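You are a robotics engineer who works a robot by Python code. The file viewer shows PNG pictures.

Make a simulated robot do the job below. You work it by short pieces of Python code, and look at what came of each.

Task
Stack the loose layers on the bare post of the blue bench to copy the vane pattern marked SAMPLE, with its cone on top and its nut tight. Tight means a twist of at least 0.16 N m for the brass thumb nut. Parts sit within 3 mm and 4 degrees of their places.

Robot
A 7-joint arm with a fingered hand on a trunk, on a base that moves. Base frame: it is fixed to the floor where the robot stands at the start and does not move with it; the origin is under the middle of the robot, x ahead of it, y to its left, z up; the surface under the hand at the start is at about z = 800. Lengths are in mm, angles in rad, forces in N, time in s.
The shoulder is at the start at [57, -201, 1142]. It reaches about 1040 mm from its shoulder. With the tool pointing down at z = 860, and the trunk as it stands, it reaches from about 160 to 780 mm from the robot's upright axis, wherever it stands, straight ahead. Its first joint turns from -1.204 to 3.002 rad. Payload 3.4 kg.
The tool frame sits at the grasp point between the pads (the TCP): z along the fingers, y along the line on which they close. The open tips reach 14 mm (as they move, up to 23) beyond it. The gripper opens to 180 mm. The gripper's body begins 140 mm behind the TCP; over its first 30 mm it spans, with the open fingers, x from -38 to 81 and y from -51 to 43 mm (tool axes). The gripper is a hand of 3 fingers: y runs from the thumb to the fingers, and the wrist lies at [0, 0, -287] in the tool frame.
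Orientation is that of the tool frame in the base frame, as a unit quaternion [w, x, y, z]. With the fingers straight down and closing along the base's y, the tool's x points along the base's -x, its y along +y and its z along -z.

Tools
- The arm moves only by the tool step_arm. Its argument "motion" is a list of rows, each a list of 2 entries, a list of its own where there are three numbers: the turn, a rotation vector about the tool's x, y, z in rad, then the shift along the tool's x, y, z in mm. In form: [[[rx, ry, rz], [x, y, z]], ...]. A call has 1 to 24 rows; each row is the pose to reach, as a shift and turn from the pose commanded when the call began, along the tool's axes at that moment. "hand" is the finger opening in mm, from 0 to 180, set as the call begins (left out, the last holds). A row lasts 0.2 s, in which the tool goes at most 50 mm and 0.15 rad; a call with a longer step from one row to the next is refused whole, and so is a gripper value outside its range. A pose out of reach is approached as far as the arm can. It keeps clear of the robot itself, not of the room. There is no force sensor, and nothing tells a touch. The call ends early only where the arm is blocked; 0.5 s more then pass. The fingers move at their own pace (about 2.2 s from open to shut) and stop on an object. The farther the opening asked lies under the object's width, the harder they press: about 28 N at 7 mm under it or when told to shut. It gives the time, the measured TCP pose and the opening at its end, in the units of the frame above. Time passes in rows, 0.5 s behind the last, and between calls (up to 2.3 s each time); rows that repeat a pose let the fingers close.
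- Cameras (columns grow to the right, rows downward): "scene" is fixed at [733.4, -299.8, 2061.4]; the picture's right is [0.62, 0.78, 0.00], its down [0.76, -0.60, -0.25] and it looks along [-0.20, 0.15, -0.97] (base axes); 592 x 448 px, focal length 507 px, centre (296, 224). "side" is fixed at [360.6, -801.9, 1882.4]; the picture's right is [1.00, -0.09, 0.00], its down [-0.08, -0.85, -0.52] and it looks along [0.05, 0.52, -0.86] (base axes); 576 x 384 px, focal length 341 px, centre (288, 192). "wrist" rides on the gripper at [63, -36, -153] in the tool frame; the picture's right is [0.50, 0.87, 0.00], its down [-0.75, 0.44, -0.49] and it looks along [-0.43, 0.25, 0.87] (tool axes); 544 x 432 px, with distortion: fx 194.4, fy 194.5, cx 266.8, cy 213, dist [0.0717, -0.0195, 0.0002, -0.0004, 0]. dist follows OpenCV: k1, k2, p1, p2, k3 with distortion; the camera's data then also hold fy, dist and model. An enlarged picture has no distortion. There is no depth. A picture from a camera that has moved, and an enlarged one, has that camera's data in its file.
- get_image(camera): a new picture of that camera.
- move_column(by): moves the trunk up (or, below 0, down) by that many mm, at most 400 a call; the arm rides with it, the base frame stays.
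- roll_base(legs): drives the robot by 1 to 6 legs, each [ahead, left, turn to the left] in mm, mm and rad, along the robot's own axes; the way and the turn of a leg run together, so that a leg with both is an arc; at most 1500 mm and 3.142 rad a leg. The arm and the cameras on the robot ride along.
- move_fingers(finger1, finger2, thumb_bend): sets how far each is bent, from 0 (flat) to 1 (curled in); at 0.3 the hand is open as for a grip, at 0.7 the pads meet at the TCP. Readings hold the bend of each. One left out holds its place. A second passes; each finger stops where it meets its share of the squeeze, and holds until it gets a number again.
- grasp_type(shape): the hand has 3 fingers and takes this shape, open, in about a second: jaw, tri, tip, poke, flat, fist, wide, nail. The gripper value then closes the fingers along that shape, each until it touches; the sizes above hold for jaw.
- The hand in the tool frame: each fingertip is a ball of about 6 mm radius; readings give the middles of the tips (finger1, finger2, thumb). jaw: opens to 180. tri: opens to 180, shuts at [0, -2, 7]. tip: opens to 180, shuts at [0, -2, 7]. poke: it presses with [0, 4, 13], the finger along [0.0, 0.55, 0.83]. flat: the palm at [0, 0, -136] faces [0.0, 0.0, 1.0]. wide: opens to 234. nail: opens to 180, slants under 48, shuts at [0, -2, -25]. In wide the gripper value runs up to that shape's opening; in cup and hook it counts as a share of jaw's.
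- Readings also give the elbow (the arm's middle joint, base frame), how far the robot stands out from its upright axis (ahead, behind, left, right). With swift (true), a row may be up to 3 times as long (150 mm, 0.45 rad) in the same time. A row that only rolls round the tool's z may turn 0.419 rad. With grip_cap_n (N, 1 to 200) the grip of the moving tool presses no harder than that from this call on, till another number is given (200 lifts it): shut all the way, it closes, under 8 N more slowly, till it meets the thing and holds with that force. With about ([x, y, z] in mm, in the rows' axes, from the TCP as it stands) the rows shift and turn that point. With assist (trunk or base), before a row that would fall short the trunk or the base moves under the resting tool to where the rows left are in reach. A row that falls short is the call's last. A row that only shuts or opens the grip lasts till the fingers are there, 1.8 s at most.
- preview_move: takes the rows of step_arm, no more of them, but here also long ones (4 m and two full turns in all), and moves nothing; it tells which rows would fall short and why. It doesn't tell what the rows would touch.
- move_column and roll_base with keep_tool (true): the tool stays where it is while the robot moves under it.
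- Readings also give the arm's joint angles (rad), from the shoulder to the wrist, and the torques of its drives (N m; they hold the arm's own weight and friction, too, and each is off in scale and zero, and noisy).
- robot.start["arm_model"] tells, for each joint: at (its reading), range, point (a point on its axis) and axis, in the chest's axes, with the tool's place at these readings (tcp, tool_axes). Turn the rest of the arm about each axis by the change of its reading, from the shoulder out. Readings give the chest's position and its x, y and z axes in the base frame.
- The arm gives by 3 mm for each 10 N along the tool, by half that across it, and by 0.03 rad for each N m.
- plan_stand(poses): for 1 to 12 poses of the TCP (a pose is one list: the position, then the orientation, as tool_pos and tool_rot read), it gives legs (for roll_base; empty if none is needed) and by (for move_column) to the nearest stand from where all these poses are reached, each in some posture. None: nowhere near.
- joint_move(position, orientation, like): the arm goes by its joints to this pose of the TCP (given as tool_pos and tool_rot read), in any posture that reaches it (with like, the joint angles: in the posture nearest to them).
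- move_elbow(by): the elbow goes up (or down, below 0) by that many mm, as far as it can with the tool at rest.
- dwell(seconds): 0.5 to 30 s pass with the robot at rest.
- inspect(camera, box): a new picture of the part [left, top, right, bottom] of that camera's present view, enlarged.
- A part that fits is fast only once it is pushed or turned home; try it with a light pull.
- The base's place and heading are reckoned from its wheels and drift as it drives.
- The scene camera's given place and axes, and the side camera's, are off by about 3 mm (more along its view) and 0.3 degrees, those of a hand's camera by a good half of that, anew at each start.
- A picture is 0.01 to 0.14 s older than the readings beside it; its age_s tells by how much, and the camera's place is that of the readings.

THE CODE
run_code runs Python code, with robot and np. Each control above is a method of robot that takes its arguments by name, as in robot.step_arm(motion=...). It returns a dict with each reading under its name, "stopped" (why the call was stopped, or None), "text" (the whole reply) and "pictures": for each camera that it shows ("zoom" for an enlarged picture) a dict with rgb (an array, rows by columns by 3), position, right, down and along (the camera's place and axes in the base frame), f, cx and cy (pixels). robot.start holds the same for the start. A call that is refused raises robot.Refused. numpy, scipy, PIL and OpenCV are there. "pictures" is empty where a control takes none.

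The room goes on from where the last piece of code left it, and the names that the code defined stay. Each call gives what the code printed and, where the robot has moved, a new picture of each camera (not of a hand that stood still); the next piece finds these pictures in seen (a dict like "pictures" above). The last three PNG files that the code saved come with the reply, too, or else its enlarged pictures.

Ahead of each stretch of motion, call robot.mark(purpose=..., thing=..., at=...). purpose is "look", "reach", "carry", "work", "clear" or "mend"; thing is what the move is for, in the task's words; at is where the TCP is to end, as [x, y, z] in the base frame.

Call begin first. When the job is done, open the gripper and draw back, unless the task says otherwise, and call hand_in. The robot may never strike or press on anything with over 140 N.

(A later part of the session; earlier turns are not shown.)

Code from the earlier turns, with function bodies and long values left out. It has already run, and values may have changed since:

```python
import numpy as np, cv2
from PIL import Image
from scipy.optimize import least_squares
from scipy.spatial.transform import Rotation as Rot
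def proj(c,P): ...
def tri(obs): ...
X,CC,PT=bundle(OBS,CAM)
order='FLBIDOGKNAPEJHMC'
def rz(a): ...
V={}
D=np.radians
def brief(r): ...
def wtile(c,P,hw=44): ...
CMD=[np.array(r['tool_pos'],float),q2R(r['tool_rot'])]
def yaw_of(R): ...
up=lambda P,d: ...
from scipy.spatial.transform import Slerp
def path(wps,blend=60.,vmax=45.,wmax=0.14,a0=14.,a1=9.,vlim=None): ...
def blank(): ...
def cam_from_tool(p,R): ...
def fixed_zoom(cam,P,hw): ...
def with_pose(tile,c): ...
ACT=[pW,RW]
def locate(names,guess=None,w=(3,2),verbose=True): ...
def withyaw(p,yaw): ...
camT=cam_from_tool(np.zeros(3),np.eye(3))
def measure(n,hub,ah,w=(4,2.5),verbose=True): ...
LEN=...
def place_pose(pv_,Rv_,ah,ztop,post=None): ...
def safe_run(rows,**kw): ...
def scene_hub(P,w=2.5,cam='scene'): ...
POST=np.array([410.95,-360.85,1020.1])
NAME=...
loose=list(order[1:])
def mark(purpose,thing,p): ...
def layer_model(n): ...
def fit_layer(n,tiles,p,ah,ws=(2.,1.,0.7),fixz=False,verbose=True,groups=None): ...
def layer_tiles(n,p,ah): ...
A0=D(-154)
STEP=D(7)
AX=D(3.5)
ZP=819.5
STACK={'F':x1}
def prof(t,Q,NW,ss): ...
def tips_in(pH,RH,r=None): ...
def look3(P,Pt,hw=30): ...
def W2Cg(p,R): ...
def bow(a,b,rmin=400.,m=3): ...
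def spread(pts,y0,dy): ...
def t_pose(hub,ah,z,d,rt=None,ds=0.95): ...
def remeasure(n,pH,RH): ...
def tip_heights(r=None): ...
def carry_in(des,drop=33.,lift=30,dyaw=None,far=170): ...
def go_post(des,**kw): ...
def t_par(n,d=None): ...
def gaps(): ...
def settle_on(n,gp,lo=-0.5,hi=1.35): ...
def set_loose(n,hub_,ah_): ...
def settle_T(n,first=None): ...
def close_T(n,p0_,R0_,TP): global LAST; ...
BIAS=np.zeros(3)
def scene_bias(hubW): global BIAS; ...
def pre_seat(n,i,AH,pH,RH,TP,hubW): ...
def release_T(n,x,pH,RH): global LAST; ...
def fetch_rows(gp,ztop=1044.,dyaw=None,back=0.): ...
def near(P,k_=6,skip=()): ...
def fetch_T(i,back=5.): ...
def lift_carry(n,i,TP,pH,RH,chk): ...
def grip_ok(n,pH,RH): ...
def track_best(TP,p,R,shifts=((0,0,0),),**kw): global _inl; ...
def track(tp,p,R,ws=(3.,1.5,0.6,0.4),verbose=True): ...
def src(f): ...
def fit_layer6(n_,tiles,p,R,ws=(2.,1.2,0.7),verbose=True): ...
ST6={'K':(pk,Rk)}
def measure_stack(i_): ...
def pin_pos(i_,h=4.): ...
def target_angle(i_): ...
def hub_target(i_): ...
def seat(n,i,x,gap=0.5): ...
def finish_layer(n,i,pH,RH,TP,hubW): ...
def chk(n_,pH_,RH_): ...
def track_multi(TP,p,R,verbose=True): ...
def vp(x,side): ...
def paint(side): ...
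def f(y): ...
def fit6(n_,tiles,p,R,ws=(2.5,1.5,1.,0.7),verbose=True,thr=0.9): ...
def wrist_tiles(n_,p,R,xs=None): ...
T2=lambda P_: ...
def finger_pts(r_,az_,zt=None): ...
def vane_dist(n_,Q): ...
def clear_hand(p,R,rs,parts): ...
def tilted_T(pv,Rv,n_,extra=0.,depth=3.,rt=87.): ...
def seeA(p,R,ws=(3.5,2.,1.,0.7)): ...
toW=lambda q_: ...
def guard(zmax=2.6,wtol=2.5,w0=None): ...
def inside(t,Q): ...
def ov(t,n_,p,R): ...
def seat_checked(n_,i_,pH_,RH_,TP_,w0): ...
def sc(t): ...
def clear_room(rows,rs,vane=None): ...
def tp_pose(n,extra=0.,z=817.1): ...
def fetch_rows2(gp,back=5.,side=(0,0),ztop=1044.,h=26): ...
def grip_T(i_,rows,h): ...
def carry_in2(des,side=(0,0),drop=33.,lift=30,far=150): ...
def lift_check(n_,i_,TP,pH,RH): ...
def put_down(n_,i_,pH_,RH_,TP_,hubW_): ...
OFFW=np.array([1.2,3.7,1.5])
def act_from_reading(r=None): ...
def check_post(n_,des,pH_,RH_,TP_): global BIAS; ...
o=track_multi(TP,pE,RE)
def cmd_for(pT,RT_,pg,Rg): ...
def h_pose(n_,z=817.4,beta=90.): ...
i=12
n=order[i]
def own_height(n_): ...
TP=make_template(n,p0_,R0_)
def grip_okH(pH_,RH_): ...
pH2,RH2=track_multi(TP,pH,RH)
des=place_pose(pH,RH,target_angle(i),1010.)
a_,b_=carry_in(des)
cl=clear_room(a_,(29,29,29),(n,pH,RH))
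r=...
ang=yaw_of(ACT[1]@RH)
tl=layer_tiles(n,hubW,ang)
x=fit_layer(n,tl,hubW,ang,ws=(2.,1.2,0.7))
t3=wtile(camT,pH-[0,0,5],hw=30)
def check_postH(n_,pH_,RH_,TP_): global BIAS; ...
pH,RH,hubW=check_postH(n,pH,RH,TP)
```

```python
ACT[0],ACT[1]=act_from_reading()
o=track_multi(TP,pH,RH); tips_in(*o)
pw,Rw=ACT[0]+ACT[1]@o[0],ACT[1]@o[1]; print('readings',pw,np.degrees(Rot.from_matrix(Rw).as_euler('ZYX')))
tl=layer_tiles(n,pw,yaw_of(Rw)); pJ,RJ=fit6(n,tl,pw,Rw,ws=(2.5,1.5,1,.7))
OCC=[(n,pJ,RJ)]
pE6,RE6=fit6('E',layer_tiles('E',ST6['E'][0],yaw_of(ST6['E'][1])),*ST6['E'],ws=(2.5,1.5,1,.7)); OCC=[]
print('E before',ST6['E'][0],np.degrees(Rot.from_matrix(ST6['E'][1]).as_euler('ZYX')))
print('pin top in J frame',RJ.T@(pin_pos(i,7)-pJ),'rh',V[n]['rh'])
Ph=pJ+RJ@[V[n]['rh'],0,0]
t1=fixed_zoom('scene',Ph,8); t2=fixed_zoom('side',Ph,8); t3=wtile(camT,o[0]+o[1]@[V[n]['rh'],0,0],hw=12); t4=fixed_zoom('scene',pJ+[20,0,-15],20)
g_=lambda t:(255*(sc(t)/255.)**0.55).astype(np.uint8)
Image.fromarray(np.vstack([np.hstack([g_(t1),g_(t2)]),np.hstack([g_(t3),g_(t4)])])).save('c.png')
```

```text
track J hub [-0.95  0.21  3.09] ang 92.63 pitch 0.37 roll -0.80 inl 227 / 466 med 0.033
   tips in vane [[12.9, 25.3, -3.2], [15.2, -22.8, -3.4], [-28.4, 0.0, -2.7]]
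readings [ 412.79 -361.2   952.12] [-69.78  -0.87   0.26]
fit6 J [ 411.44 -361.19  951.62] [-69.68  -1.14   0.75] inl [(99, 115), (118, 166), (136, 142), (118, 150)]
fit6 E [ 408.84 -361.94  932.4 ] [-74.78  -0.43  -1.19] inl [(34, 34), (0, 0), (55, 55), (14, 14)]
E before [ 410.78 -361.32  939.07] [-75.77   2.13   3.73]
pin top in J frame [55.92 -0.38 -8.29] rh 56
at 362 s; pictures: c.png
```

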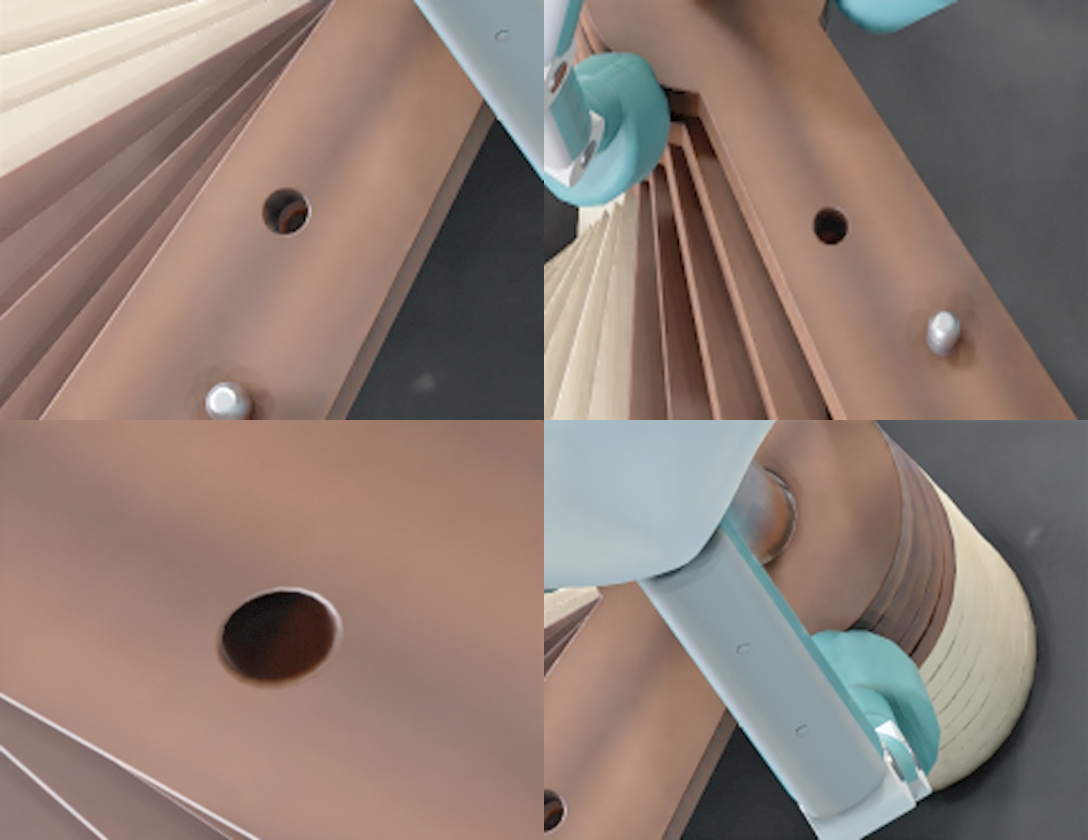

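```python
def tip_fit(j_,post=None,occ_top=None,R0=None,verbose=True,tiles=None,dz0=0.):
    """yaw, drop and radial shift of layer j's tip from its paint line, end and cw edge"""
    post=POST[:2] if post is None else post
    n_=order[j_]; L=LEN[n_]; ax=np.array([np.cos(AX),np.sin(AX),0]); ay=np.array([-ax[1],ax[0],0]); hw=12.05+(L-28)*np.tan(D(4.25))
    P=[];N=[]
    for y in np.arange(-hw+2,hw-1.9,1.): P.append(ax*(L-28)+ay*y);N.append(ax)
    for x_ in np.arange(L-70,L-6,1.): P.append([x_,-12.0-x_*np.tan(D(0.8)),0]);N.append([-np.sin(D(.8)),-np.cos(D(.8)),0])
    P=np.array(P);N=np.array(N); a0=A0+j_*STEP; z0=ZP+10*(j_+1)
    Q0=np.r_[post,z0]+rz(a0)@[L-35,-5,0]
    tiles=tiles or [fixed_zoom('scene',Q0,30),fixed_zoom('side',Q0,24)]
    def pose(y):
        R=rz(a0+y[0])@Rot.from_rotvec([0,-y[1]/(L-28),0]).as_matrix(); return np.r_[post,z0]+rz(a0)@[y[2],0,0],R
    best=None
    for d0 in (dz0,dz0-3,dz0-6,dz0-9):
        y=np.array([D(0.3),d0,0.])
        for w in (2.,1.2,.7):
            p,R=pose(y); ss=np.arange(-w-0.3,w+0.301,0.05); ii=[];rays=[];C=[]
            for t in tiles:
                Q=p+P@R.T; jj=np.where(inside(t,Q))[0]
                if not len(jj): continue
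                Gr,teal=prof(t,Q[jj],N[jj]@R.T,ss); m=np.linalg.norm(Gr,axis=2)
                for a_,i_ in enumerate(jj):
                    j=m[a_].argmax()
                    if 1<j<len(ss)-2 and m[a_,j]>1.0 and not teal[a_]:
                        d=Q[i_]+(R@N[i_])*ss[j]-t['position']; ii.append(i_); rays.append(d/np.linalg.norm(d)); C.append(t['position'])
            if len(ii)<12: break
            ii=np.array(ii);rays=np.array(rays);C=np.array(C)
            def f(y):
                p2,R2=pose(y); Y=(C+rays*(((p2-C)@R2[:,2])/(rays@R2[:,2]))[:,None]-p2)@R2
                return np.r_[np.einsum('ij,ij->i',Y-P[ii],N[ii]),y[2]*0.3]
            s=least_squares(f,y,loss='cauchy',f_scale=max(0.12,w/6),x_scale=[.01,1,1]); y=s.x
        else:
            sc_=int((abs(s.fun)<0.25).sum())
            if best is None or sc_>best[0]: best=(sc_,y.copy(),len(ii))
    if best and verbose: print('layer %2d %s: yaw %+.2f  drop at paint line %+.1f mm (%.1f deg)  radial %+.1f  inl %d/%d'%(j_+1,n_,np.degrees(best[1][0]),best[1][1],np.degrees(best[1][1]/(L-28)),best[1][2],best[0],best[2]))
    return best
def stack_tips(js,top,post=None,poses=None):
    global OCC
    post=POST[:2] if post is None else post; out={}
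    for j_ in js:
        OCC=[(order[k_],np.r_[post,ZP+10*(k_+1)],rz(A0+k_*STEP)@Rot.from_rotvec([0,D(1.),0]).as_matrix()) for k_ in range(j_+1,min(j_+4,top+1))]
        out[j_]=tip_fit(j_,post)
    OCC=[]; return out
o=stack_tips(range(1,12),12)
blank()
```

```text
layer  2 L: yaw -1.28  drop at paint line -6.8 mm (-4.1 deg)  radial -0.9  inl 70/80
layer  3 B: yaw +0.06  drop at paint line -1.1 mm (-0.6 deg)  radial -0.3  inl 80/95
layer  4 I: yaw +0.35  drop at paint line -0.8 mm (-0.4 deg)  radial +0.5  inl 121/124
layer  5 D: yaw +0.51  drop at paint line -2.0 mm (-0.8 deg)  radial -0.0  inl 145/146
layer  6 O: yaw +0.63  drop at paint line -3.2 mm (-1.3 deg)  radial -0.1  inl 148/147
layer  7 G: yaw +0.59  drop at paint line -4.3 mm (-1.6 deg)  radial +0.1  inl 146/148
layer  8 K: yaw +0.64  drop at paint line -5.0 mm (-1.9 deg)  radial +0.7  inl 148/148
layer  9 N: yaw +0.87  drop at paint line -5.4 mm (-2.0 deg)  radial +0.7  inl 113/148
layer 10 A: yaw +0.95  drop at paint line -7.7 mm (-2.9 deg)  radial -0.7  inl 139/147
layer 11 P: yaw +0.78  drop at paint line -8.5 mm (-3.5 deg)  radial +0.3  inl 120/146
layer 12 E: yaw +0.85  drop at paint line -9.0 mm (-4.0 deg)  radial +0.2  inl 138/141
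at 362 s; pictures: c.png
```

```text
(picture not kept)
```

```python
print([k_ for k_ in PT if k_[0] in 'EJ'],{k_:PT[k_] for k_ in PT if k_[0] in 'EJ'})
print({m_:V[m_]['rh'] for m_ in order})
def zoomat(cam,P,hw,crop=None,gam=0.45):
    t=fixed_zoom(cam,P,hw) if cam!='wrist' else with_pose(wtile(camT,ACT[1].T@(P-ACT[0]),hw=hw),cam_from_tool(*ACT))
    im=(255*(t['rgb']/255.)**gam).astype(np.uint8); u=proj(t,P); c_=crop or 60
    return cv2.resize(cv2.getRectSubPix(im,(2*c_,2*c_),(float(u[0]),float(u[1]))),(480,480),interpolation=cv2.INTER_CUBIC)
row1=[zoomat('scene',Ph,8,50),zoomat('side',Ph,8,50),zoomat('wrist',Ph,12,90)]
Pg=Ph+RJ@[0,-14,-12]
row2=[zoomat('scene',Pg,10,190,.6),zoomat('side',Pg,10,180,.6),zoomat('wrist',Pg,40,200,.6)]
Image.fromarray(np.vstack([np.hstack(row1),np.hstack(row2)])).save('c.png')
```

```text
['Ehole', 'Ehub', 'Jhole', 'Jhub'] {'Ehole': array([454.1 ,   1.2 , 811.68]), 'Ehub': array([374.41,  16.12, 811.68]), 'Jhole': array([746.07, 195.17, 811.68]), 'Jhub': array([691.89, 209.23, 811.68])}
{'F': 38, 'L': 66, 'B': 41, 'I': 69, 'D': 44, 'O': 72, 'G': 47, 'K': 75, 'N': 50, 'A': 78, 'P': 53, 'E': 81, 'J': 56, 'H': 84, 'M': 59, 'C': 87}
at 362 s; pictures: c.png
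```

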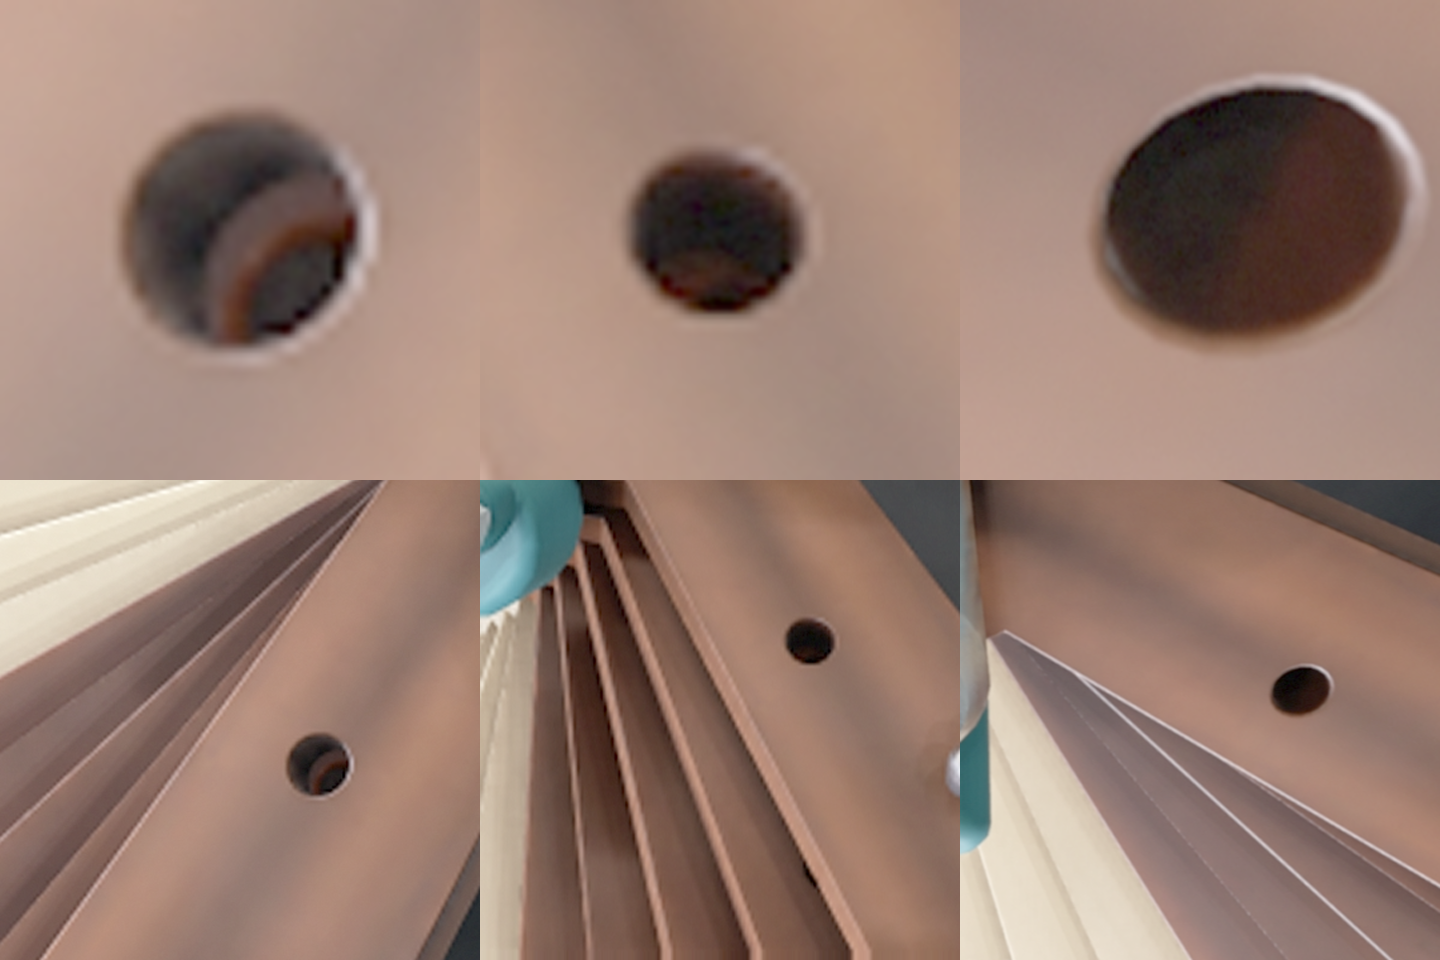

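```python
mark('work',NAME[n],CMD[0]+[0,0,-0.5])
r=safe_run([(CMD[0]+[0,0,z_],CMD[1].copy()) for z_ in (-1.5,-3.)])
ACT[0],ACT[1]=act_from_reading()
o=track_multi(TP,*track(TP,pH,RH,verbose=False)); tips_in(*o)
pw,Rw=ACT[0]+ACT[1]@o[0],ACT[1]@o[1]; print('readings',pw,np.degrees(Rot.from_matrix(Rw).as_euler('ZYX')))
tl=layer_tiles(n,pw,yaw_of(Rw)); pJ,RJ=fit6(n,tl,pw,Rw,ws=(2.5,1.5,1,.7))
oo=stack_tips((5,7,9,11),12)
Ph=pJ+RJ@[V[n]['rh'],0,0]
Image.fromarray(np.hstack([zoomat('scene',Ph,8,50),zoomat('side',Ph,8,50),zoomat('scene',pJ+[20,0,-50],24,200,.7)])).save('c.png')
```

```text
t 362.9 stop None pos [411.3, -363.6, 952.9] yaw 22.48 z-axis [-0.0039, -0.011] w 48.4 tips [[23.8, 14.3, 5.8], [-24.4, 14.4, 6.7], [0.4, -28.1, 6.0]]
   q [1.363, 1.763, -1.473, 2.086, 1.531, -1.45, 1.508] tq [2.34, 5.1, 6.08, 0.71, -0.23, 0.11, -0.03] elbow [48.1, -374.8, 1288.0] chest [67.2, 203.0, 1276.1] base [58.5, 211.5, 0.003]
   rows 2 meas-cmd [-0.69  0.16  5.08] [0.0033, -0.0047, -0.0003]
track J hub [-0.9   0.22  2.63] ang 92.57 pitch 0.32 roll -0.73 inl 229 / 466 med 0.032
   tips in vane [[12.9, 25.3, -3.6], [15.2, -22.9, -3.9], [-28.4, -0.0, -3.2]]
readings [ 411.75 -360.48  951.78] [-69.72  -0.83   0.3 ]
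fit6 J [ 411.48 -361.19  951.53] [-69.6   -1.09   0.65] inl [(94, 112), (123, 160), (132, 142), (135, 150)]
layer  6 O: yaw +0.62  drop at paint line -3.1 mm (-1.2 deg)  radial -0.1  inl 148/147
layer  8 K: yaw +0.63  drop at paint line -4.9 mm (-1.8 deg)  radial +0.6  inl 148/148
layer 10 A: yaw +0.93  drop at paint line -7.5 mm (-2.9 deg)  radial -0.8  inl 139/147
layer 12 E: yaw +0.82  drop at paint line -8.8 mm (-3.9 deg)  radial +0.1  inl 136/142
at 363 s; pictures: scene, wrist, side, c.png
```

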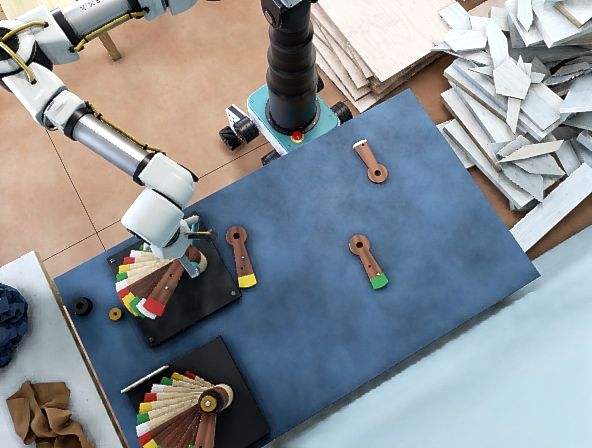

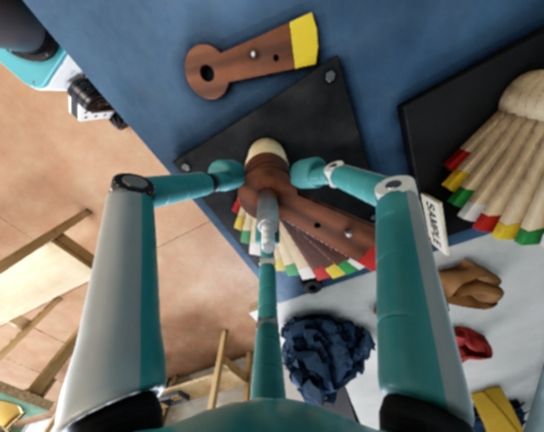

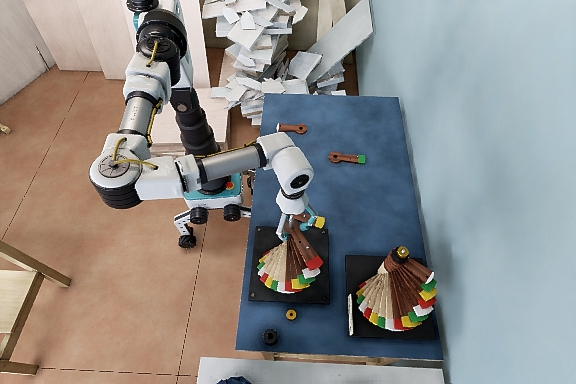

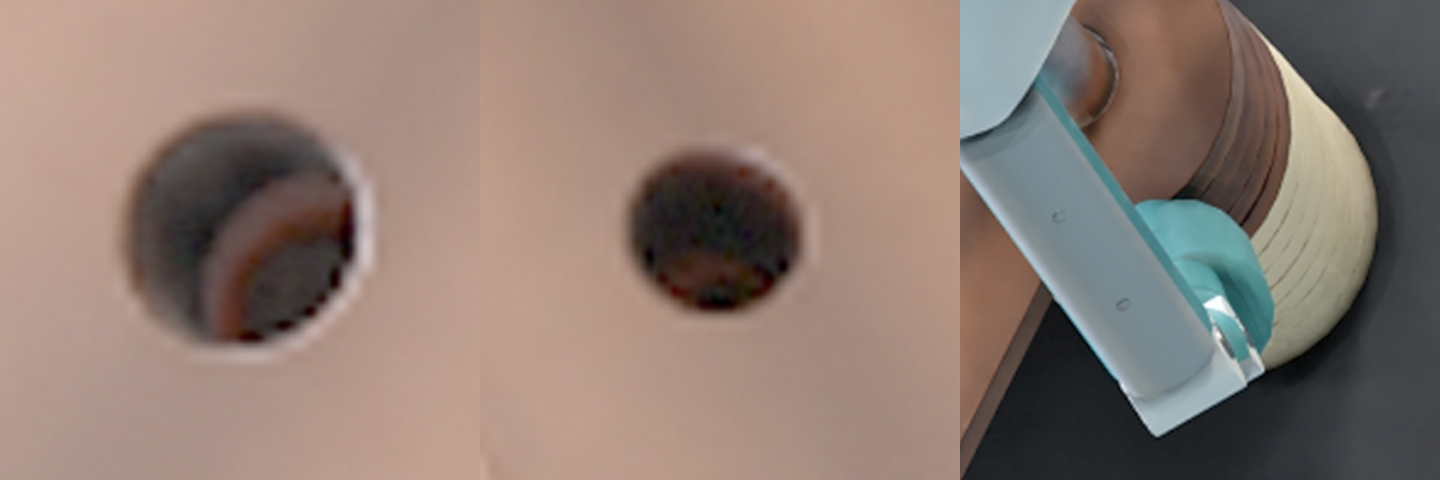

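```python
def tip_up(deg,ang,about):
    Rr_=Rot.from_rotvec(-D(deg)*np.array([-np.sin(ang),np.cos(ang),0])).as_matrix()
    return about+Rr_@(CMD[0]-about),Rr_@CMD[1]
ang=yaw_of(RJ); hubC=CMD[0]+CMD[1]@(o[0]+[0,0,5])
rw=[tip_up(d_,ang,hubC) for d_ in (0.7,1.6,2.3)]
print(np.degrees(Rot.from_matrix(rw[-1][1]@o[1]).as_euler('ZYX')))
r=safe_run(rw)
def stateJ():
    global pJ,RJ,o
    ACT[0],ACT[1]=act_from_reading()
    o=track_multi(TP,*o); tips_in(*o)
    pw,Rw=ACT[0]+ACT[1]@o[0],ACT[1]@o[1]; print('readings',pw,np.degrees(Rot.from_matrix(Rw).as_euler('ZYX')))
    pJ,RJ=fit6(n,layer_tiles(n,pw,yaw_of(Rw)),pw,Rw,ws=(2.5,1.5,1,.7))
    oo=stack_tips((5,7,9,i-1),i)
    Ph=pJ+RJ@[V[n]['rh'],0,0]
    Image.fromarray(np.hstack([zoomat('scene',Ph,8,50,.6),zoomat('side',Ph,8,50,.6),zoomat('scene',pJ+[20,0,-50],24,200,.7)])).save('c.png')
stateJ()
```

```text
[-70.06  -3.22   0.  ]
t 363.8 stop None pos [411.3, -363.3, 952.7] yaw 22.72 z-axis [0.0091, -0.0451] w 48.4 tips [[23.8, 14.3, 5.8], [-24.4, 14.4, 6.7], [0.4, -28.1, 6.0]]
   q [1.354, 1.77, -1.477, 2.119, 1.487, -1.438, 1.538] tq [2.81, 5.28, 6.61, 1.05, -0.63, 0.16, 0.03] elbow [45.7, -373.8, 1289.2] chest [66.9, 203.5, 1276.0] base [58.5, 211.5, 0.003]
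   rows 3 meas-cmd [-0.58  0.18  4.9 ] [0.0068, -0.0035, 0.0043]
track J hub [-0.96  0.31  2.56] ang 92.56 pitch -1.41 roll -0.67 inl 239 / 466 med 0.037
   tips in vane [[12.9, 25.3, -3.2], [15.2, -22.8, -3.5], [-28.3, 0.0, -4.1]]
readings [ 411.76 -360.37  951.67] [-69.47  -1.2    0.27]
fit6 J [ 411.45 -361.07  951.36] [-69.54  -1.48   0.44] inl [(96, 112), (123, 154), (136, 142), (132, 150)]
layer  6 O: yaw +0.60  drop at paint line -2.9 mm (-1.1 deg)  radial -0.1  inl 148/147
layer  8 K: yaw +0.58  drop at paint line -4.5 mm (-1.7 deg)  radial +0.6  inl 147/149
layer 10 A: yaw +0.90  drop at paint line -6.9 mm (-2.6 deg)  radial -0.8  inl 140/147
layer 12 E: yaw +0.86  drop at paint line -8.1 mm (-3.6 deg)  radial +0.0  inl 134/142
at 364 s; pictures: scene, wrist, side, c.png
```

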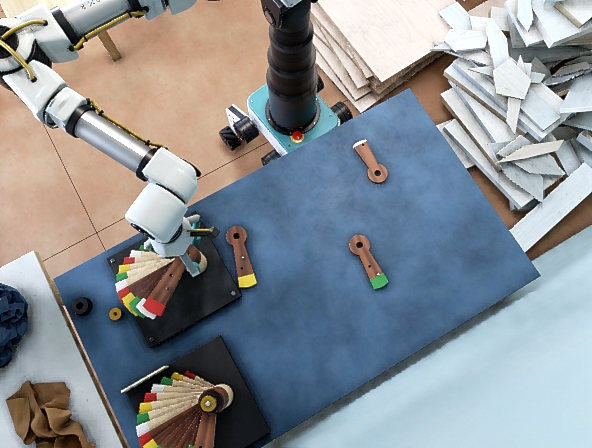

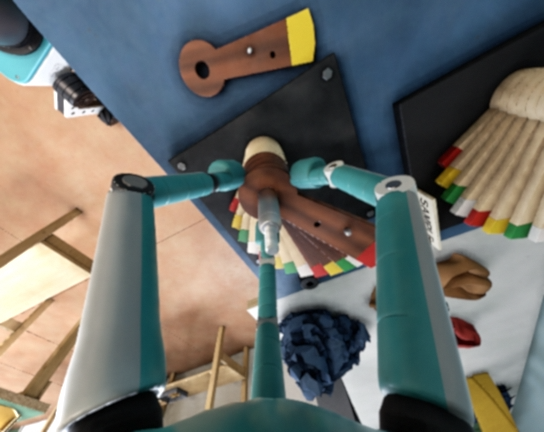

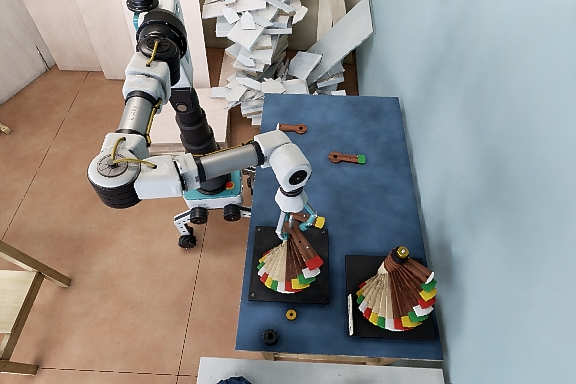

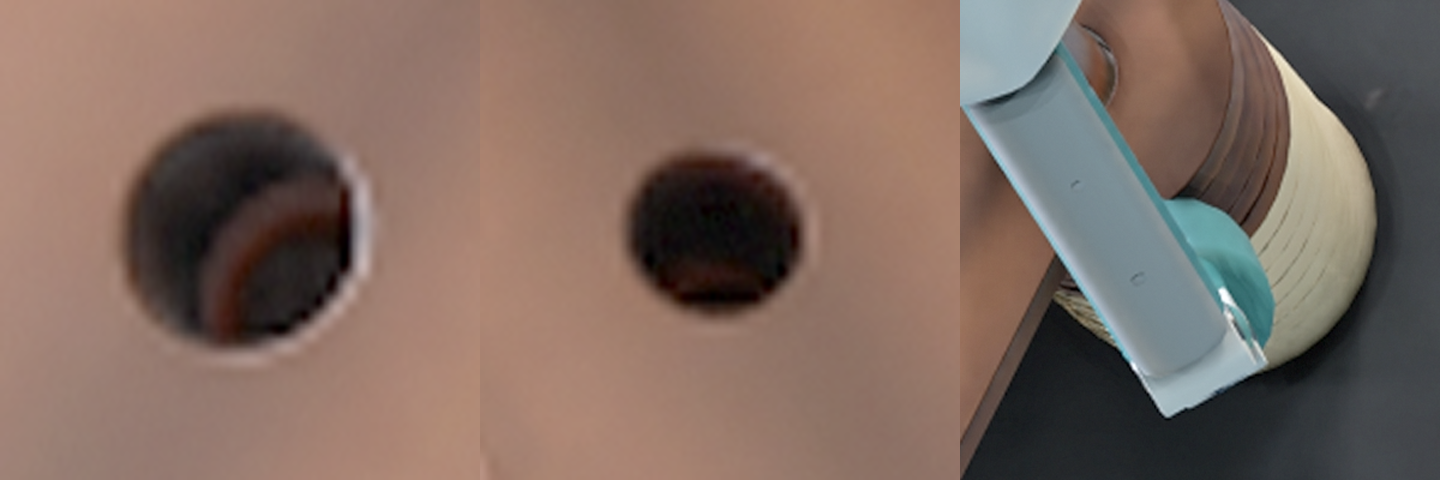

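```python
t1=wtile(camT,np.array([22,-12,35.]),hw=34); t2=fixed_zoom('scene',np.r_[POST[:2]+[22,4],890],20); t3=fixed_zoom('side',pJ+RJ@[120,0,-20],26); t4=fixed_zoom('scene',pJ+RJ@[120,0,-20],30)
g2=lambda t:cv2.resize((255*(t['rgb']/255.)**0.75).astype(np.uint8),(900,680),interpolation=cv2.INTER_CUBIC)
Image.fromarray(np.vstack([np.hstack([g2(t1),g2(t2)]),np.hstack([g2(t3),g2(t4)])])).save('c.png')
```

```text
at 364 s; pictures: c.png
```

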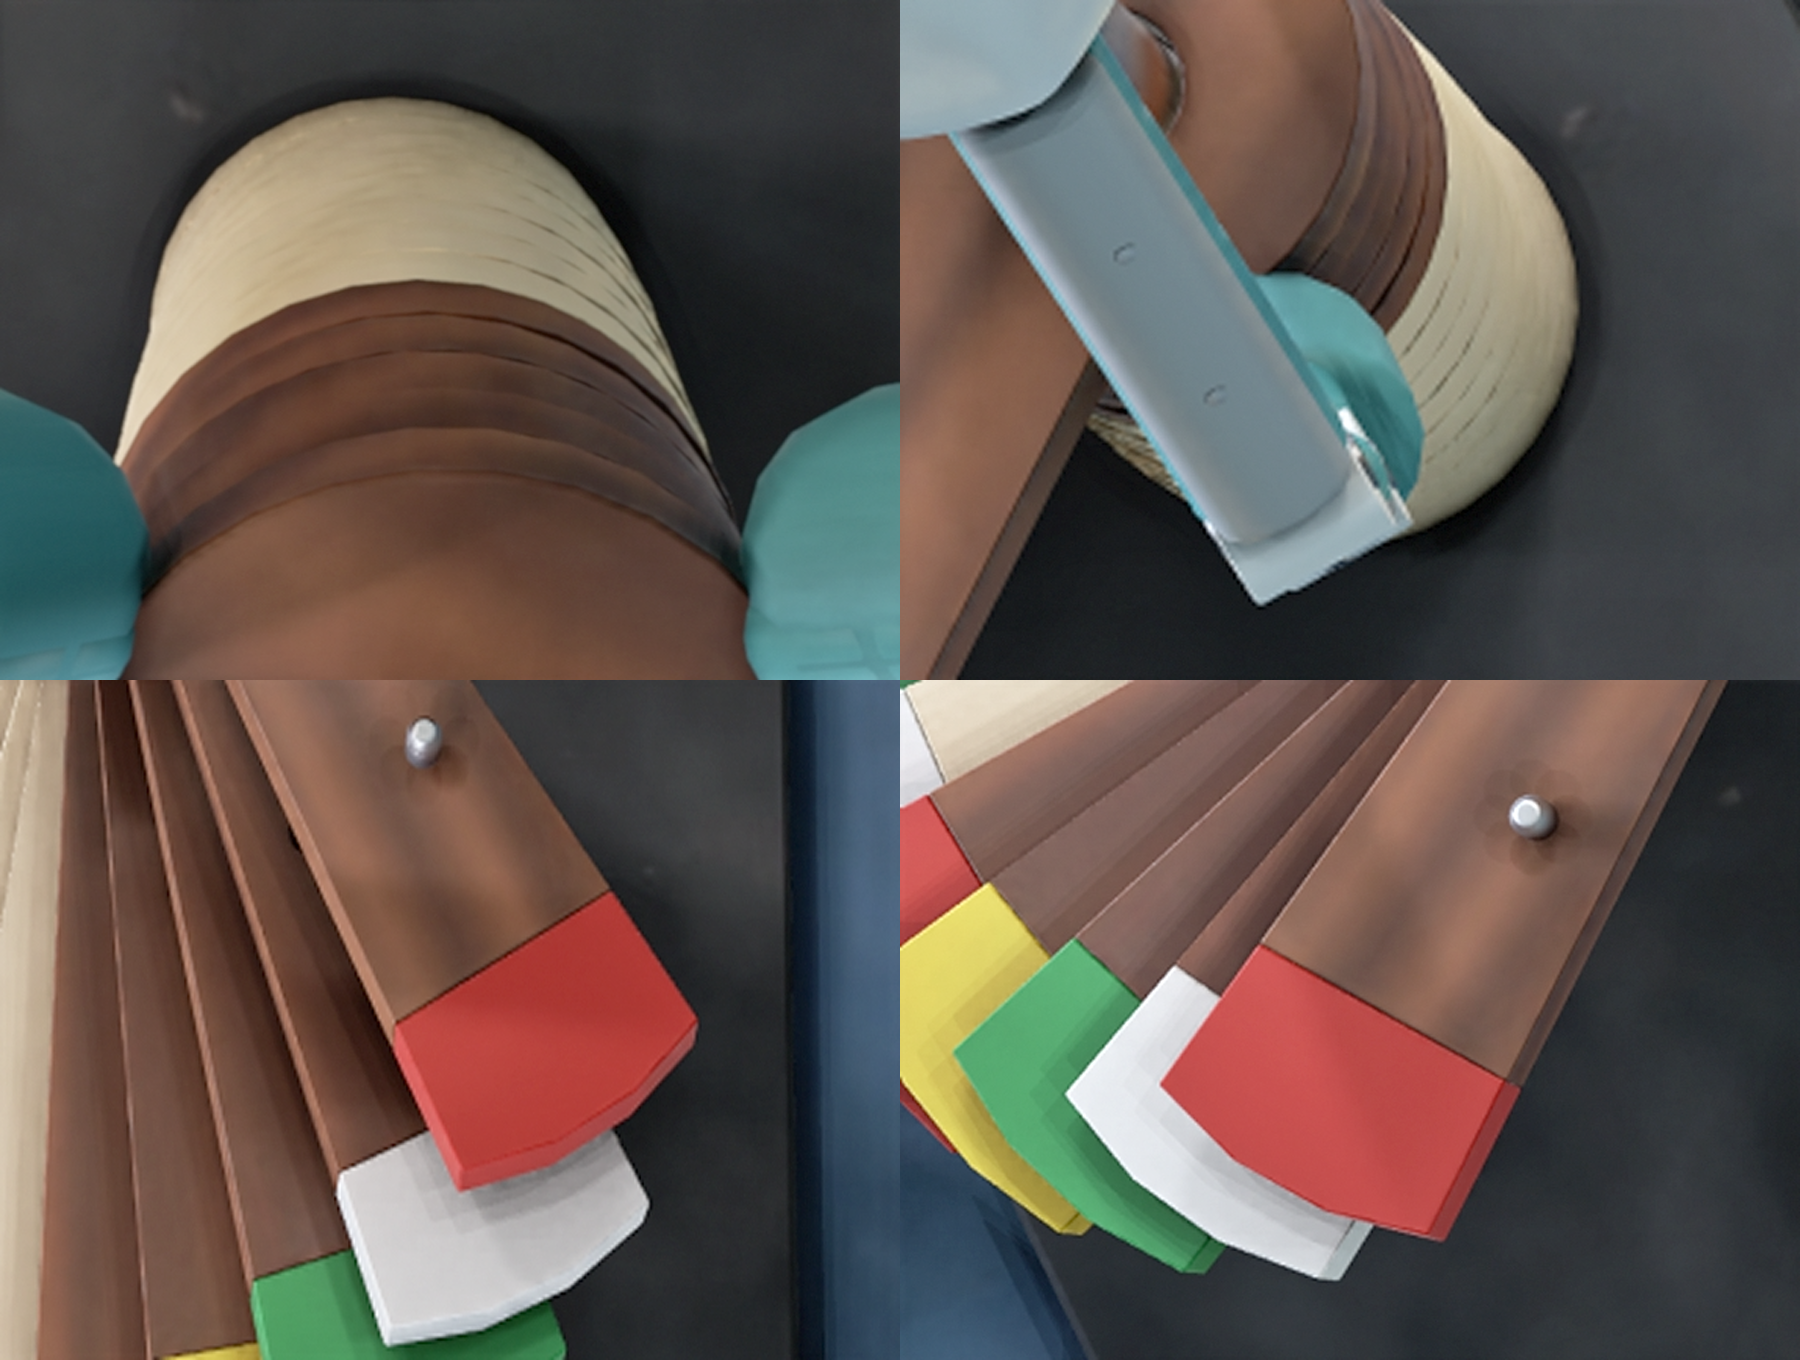

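```python
def u3(u): return np.array([(u[0]+.5)*576/900-.5,(u[1]-680+.5)*384/680-.5])
def u4(u): return np.array([(u[0]-900+.5)*592/900-.5,(u[1]-680+.5)*448/680-.5])
pts={'E cw tip':((388,1328),(1068,1093),11),'E ccw tip':((648,1198),(1340,1272),11),'E cw paint':((341,1171),(1175,966),11),'P cw paint':((255,1280),(1077,940),10),
     'J cw tip':((462,1168),(1161,1083),12),'J ccw tip':((697,1018),(1427,1233),12),'J cw paint':((398,1022),(1263,945),12),'J ccw paint':((610,890),(1507,1079),12),'J pin top':((424,729),(1527,816),12)}
for k_,(a_,b_,j_) in pts.items():
    P_,e_=tri([(t3,u3(a_)),(t4,u4(b_))]); q_=rz(A0+j_*STEP).T@(P_-np.r_[POST[:2],ZP+10*(j_+1)])
    print(k_,q_.round(1),np.round(e_,2),'r %.1f'%np.linalg.norm(q_[:2]))
```

```text
E cw tip [155.5 -10.7  -6.5] [0.14 0.14] r 155.9
E ccw tip [149.9  37.2 -10. ] [0.02 0.02] r 154.5
E cw paint [131.9 -10.5  -4. ] [0.1 0.1] r 132.3
P cw paint [141.8 -10.7  -5.3] [0.13 0.13] r 142.2
J cw tip [143.  -12.2   5.3] [0.01 0.01] r 143.5
J ccw tip [139.9  32.7   5.6] [0.1 0.1] r 143.7
J cw paint [119.2 -11.6   4.9] [0.06 0.06] r 119.8
J ccw paint [116.2  29.3   4.3] [0.04 0.04] r 119.8
J pin top [83.4 11.4 11.5] [0.35 0.35] r 84.1
at 364 s; pictures: none, as the robot has not moved
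```

```python
mark('clear',NAME[n],CMD[0]+[0,0,4.5])
q_=tip_up(-2.3,ang,hubC)
r=safe_run([(CMD[0]+[0,0,2.5],CMD[1].copy()),(q_[0]+[0,0,4.5],q_[1]),(q_[0]+[0,0,4.5],q_[1])],hand=66.)
ACT[0],ACT[1]=act_from_reading()
o=track_multi(TP,o[0],o[1]@Rot.from_rotvec([D(-2),D(3.),0]).as_matrix())
pw,Rw=ACT[0]+ACT[1]@o[0],ACT[1]@o[1]; print('readings',pw,np.degrees(Rot.from_matrix(Rw).as_euler('ZYX')))
pJ,RJ=fit6(n,layer_tiles(n,pw,yaw_of(Rw)),pw,Rw,ws=(2.5,1.5,1,.7))
oo=stack_tips((5,7,9,i-1,i),i)
Ph=pJ+RJ@[V[n]['rh'],0,0]
Image.fromarray(np.hstack([zoomat('scene',Ph,8,50,.6),zoomat('side',Ph,8,50,.6),zoomat('side',pJ+RJ@[110,0,-10],24,200,.7)])).save('c.png')
```

```text
t 364.9 stop None pos [411.3, -363.9, 950.1] yaw 22.59 z-axis [-0.0102, -0.0204] w 65.9 tips [[34.3, 19.0, 7.4], [-33.6, 20.2, 7.3], [0.0, -39.1, 7.5]]
   q [1.356, 1.761, -1.468, 2.093, 1.524, -1.454, 1.517] tq [5.71, 5.86, 10.36, 1.1, -1.03, -0.12, 0.03] elbow [47.6, -375.6, 1291.3] chest [68.5, 202.0, 1276.1] base [58.5, 211.5, 0.003]
   rows 3 meas-cmd [-0.69 -0.14 -2.22] [-0.0061, 0.0016, 0.0016]
track J hub [-1.03  0.57  2.46] ang 92.04 pitch -3.50 roll -0.50 inl 278 / 466 med 0.031
readings [ 411.74 -361.18  949.16] [-69.13   2.61  -0.46]
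fit6 J [ 411.3  -361.83  950.18] [-69.1    2.26  -0.12] inl [(92, 112), (112, 164), (129, 142), (120, 149)]
layer  6 O: yaw +0.61  drop at paint line -3.1 mm (-1.2 deg)  radial -0.1  inl 148/147
layer  8 K: yaw +0.60  drop at paint line -4.9 mm (-1.8 deg)  radial +0.7  inl 147/148
layer 10 A: yaw +0.89  drop at paint line -7.5 mm (-2.9 deg)  radial -0.7  inl 140/147
layer 12 E: yaw +0.86  drop at paint line -8.9 mm (-3.9 deg)  radial +0.2  inl 135/143
layer 13 J: yaw +0.33  drop at paint line -8.1 mm (-3.9 deg)  radial +0.2  inl 136/204
at 365 s; pictures: scene, wrist, side, c.png
```

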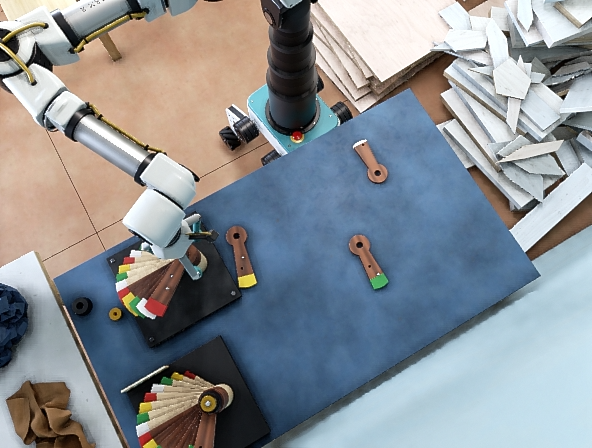

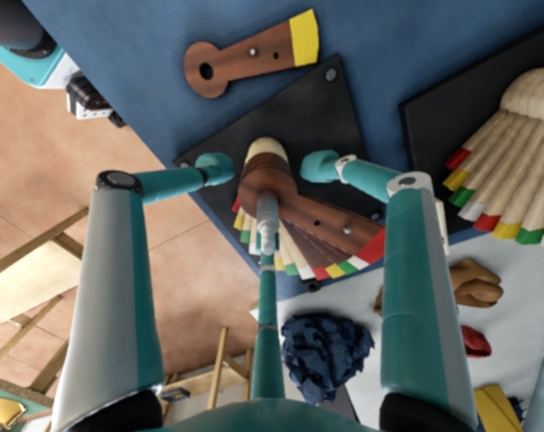

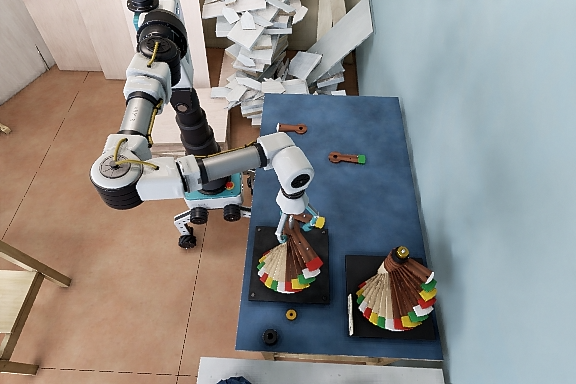

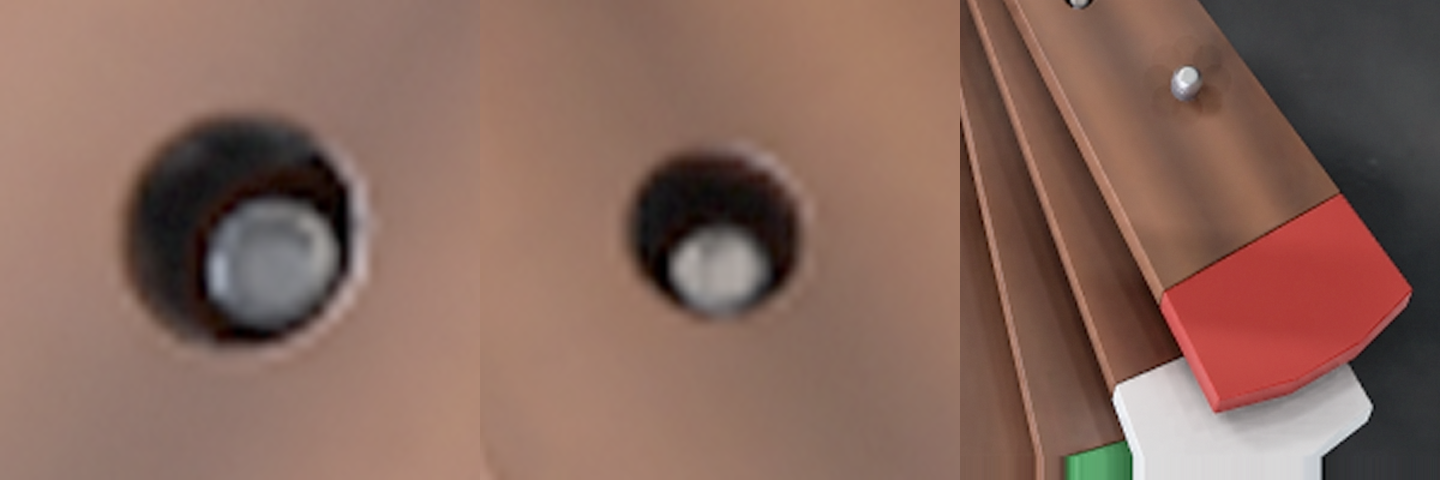

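```python
ST6['J']=((pw+pJ)/2,Slerp([0,1],Rot.from_matrix([Rw,RJ]))(0.4).as_matrix()); STACK['J']=np.r_[ST6['J'][0],yaw_of(ST6['J'][1])]
tw=with_pose(wtile(camT,ACT[1].T@(np.array([450,-275,815.])-ACT[0]),hw=80),cam_from_tool(*ACT))
im=tw['rgb'].copy(); gp=h_pose('H')
for az_ in (30,150,270):
    for r_,col in ((39,(0,255,0)),):
        c_=gp[0]+gp[1]@[r_*np.cos(D(az_)),r_*np.sin(D(az_)),0]
        for t_ in np.linspace(0,2*np.pi,40):
            u_=proj(tw,np.r_[c_[:2]+8*np.array([np.cos(t_),np.sin(t_)]),819.5]); cv2.circle(im,(int(u_[0]),int(u_[1])),1,col,-1)
for y_ in (-290,-300,-310):
    for x_ in range(340,560,4):
        u_=proj(tw,np.array([x_,y_,819.5])); cv2.circle(im,(int(u_[0]),int(u_[1])),0,(255,0,0),-1)
Image.fromarray(cv2.resize(im,None,fx=2,fy=2,interpolation=cv2.INTER_CUBIC)).save('c.png')
```

```text
at 365 s; pictures: c.png
```

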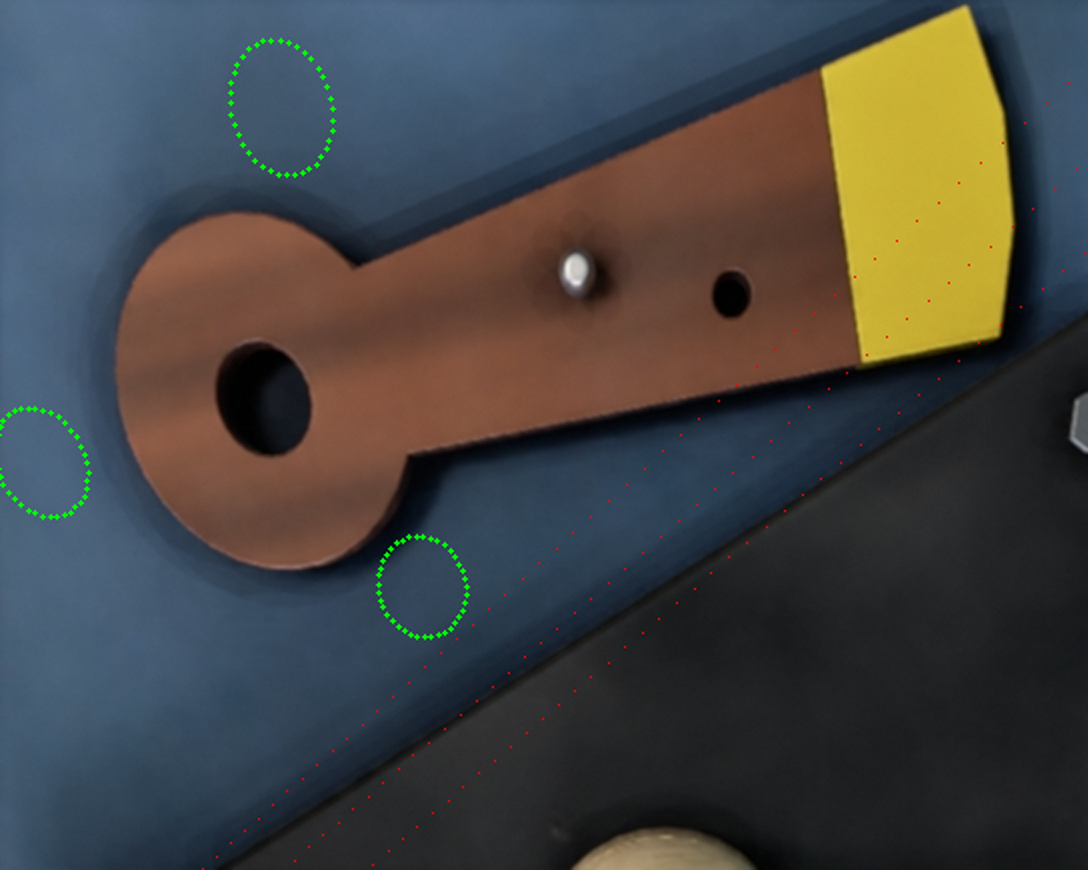

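```python
def stack_parts(top): return {order[j_]:(order[j_],np.r_[POST[:2],ZP+10*(j_+1)],rz(A0+j_*STEP)) for j_ in range(top+1)}
def clear_stack(rows,rs,top,vane=None):
    parts=stack_parts(top); m=[]
    for q_ in rows:
        c_=clear_hand(q_[0]+OFFW,q_[1],rs,parts); v=min(c_.values())
        if vane is not None:
            n_,pv,Rv=vane; Q=q_[0]+OFFW+(pv+(layer_model(n_)[0]-[0,0,5])@Rv.T)@q_[1].T
            v=min(v,min(float(vane_dist(a_,(Q-b_)@c2_).min())-5 for a_,b_,c2_ in parts.values()),float(np.hypot(np.maximum(np.linalg.norm(Q[:,:2]-POST[:2],axis=1)-8,0),np.maximum(Q[:,2]-POST[2],0)).min())-5)
        m.append(round(v,1))
    return m
i=13; n=order[i]
if 'J' in loose: loose.remove('J')
gp=h_pose(n); hov=W2Cg(*up(gp,26)); y0=yaw_of(CMD[1]); y1=yaw_of(hov[1])
rw=path([withyaw(np.r_[CMD[0][:2],1052],y0),withyaw(np.r_[hov[0][:2]+[0,6],1052],y0+(y1-y0)*0.55),(hov[0]+[0,3,60],hov[1]),hov],blend=[24,45,20],vmax=49,wmax=0.148,a0=16,a1=11)
print(len(rw),clear_stack(rw,(39,39,39),12))
assert min(clear_stack(rw[2:],(39,39,39),12))>8
mark('reach',NAME[n],W2Cg(*gp)[0])
r=safe_run(rw)
ACT[0],ACT[1]=act_from_reading(); print(ACT[0])
locate(near(gp[0],7),(ACT[0].copy(),ACT[1].copy()),w=(5,2.5))
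own_height(n); measure(n,V[n]['hub'],V[n]['ah'])
tl=layer_tiles('J',*[ST6['J'][0],yaw_of(ST6['J'][1])]); a1=fit6('J',tl,*ST6['J'])
Image.fromarray(np.vstack([np.hstack([sc(tl[0]),sc(tl[1])]),np.hstack([sc(tl[2]),sc(tl[3])])])).save('c.png')
```

```text
13 [5.6, 22.6, 22.6, 21.0, 28.9, 53.1, 57.8, 38.1, 31.7, 17.1, 14.3, 13.5, 13.2]
t 368.2 stop None pos [414.0, -245.6, 839.8] yaw 66.17 z-axis [-0.0001, -0.0072] w 64.9 tips [[34.5, 20.4, 7.3], [-34.2, 20.1, 7.3], [0.0, -39.1, 7.5]]
   q [1.108, 1.62, -1.566, 2.267, 1.258, -1.199, 1.126] tq [7.12, 9.65, 8.67, 2.81, -0.98, 0.0, 0.03] elbow [99.6, -376.3, 1267.9] chest [68.2, 204.0, 1275.0] base [58.5, 211.5, 0.003]
   rows 13 meas-cmd [ 1.81 -0.17 -1.4 ] [-0.0072, 0.0001, -0.0033]
[ 415.2 -241.9  841.3]
locate w76 ['Hhub', 'Hhole'] rms px 0.01 
   tool [ 413.32 -241.76  842.1 ] yaw 66.52 z [-0.0014, -0.0076] vs guess [-1.88  0.14  0.8 ] [-0.0004, 0.0014, -0.0001]
fit6 H [ 412.04 -241.39  811.42] [-26.88   0.     0.04] inl [(111, 111), (147, 147), (123, 123)]
measure H [ 412.   -241.34  811.68] ah -26.85 rh 83.88 8.418104952807026 1.0 3.2983380611057402 1.0
fit6 J [ 411.27 -361.75  950.4 ] [-69.1    2.39  -0.11] inl [(126, 171), (137, 182), (137, 142), (104, 153)]
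at 368 s; pictures: scene, wrist, side, c.png
```

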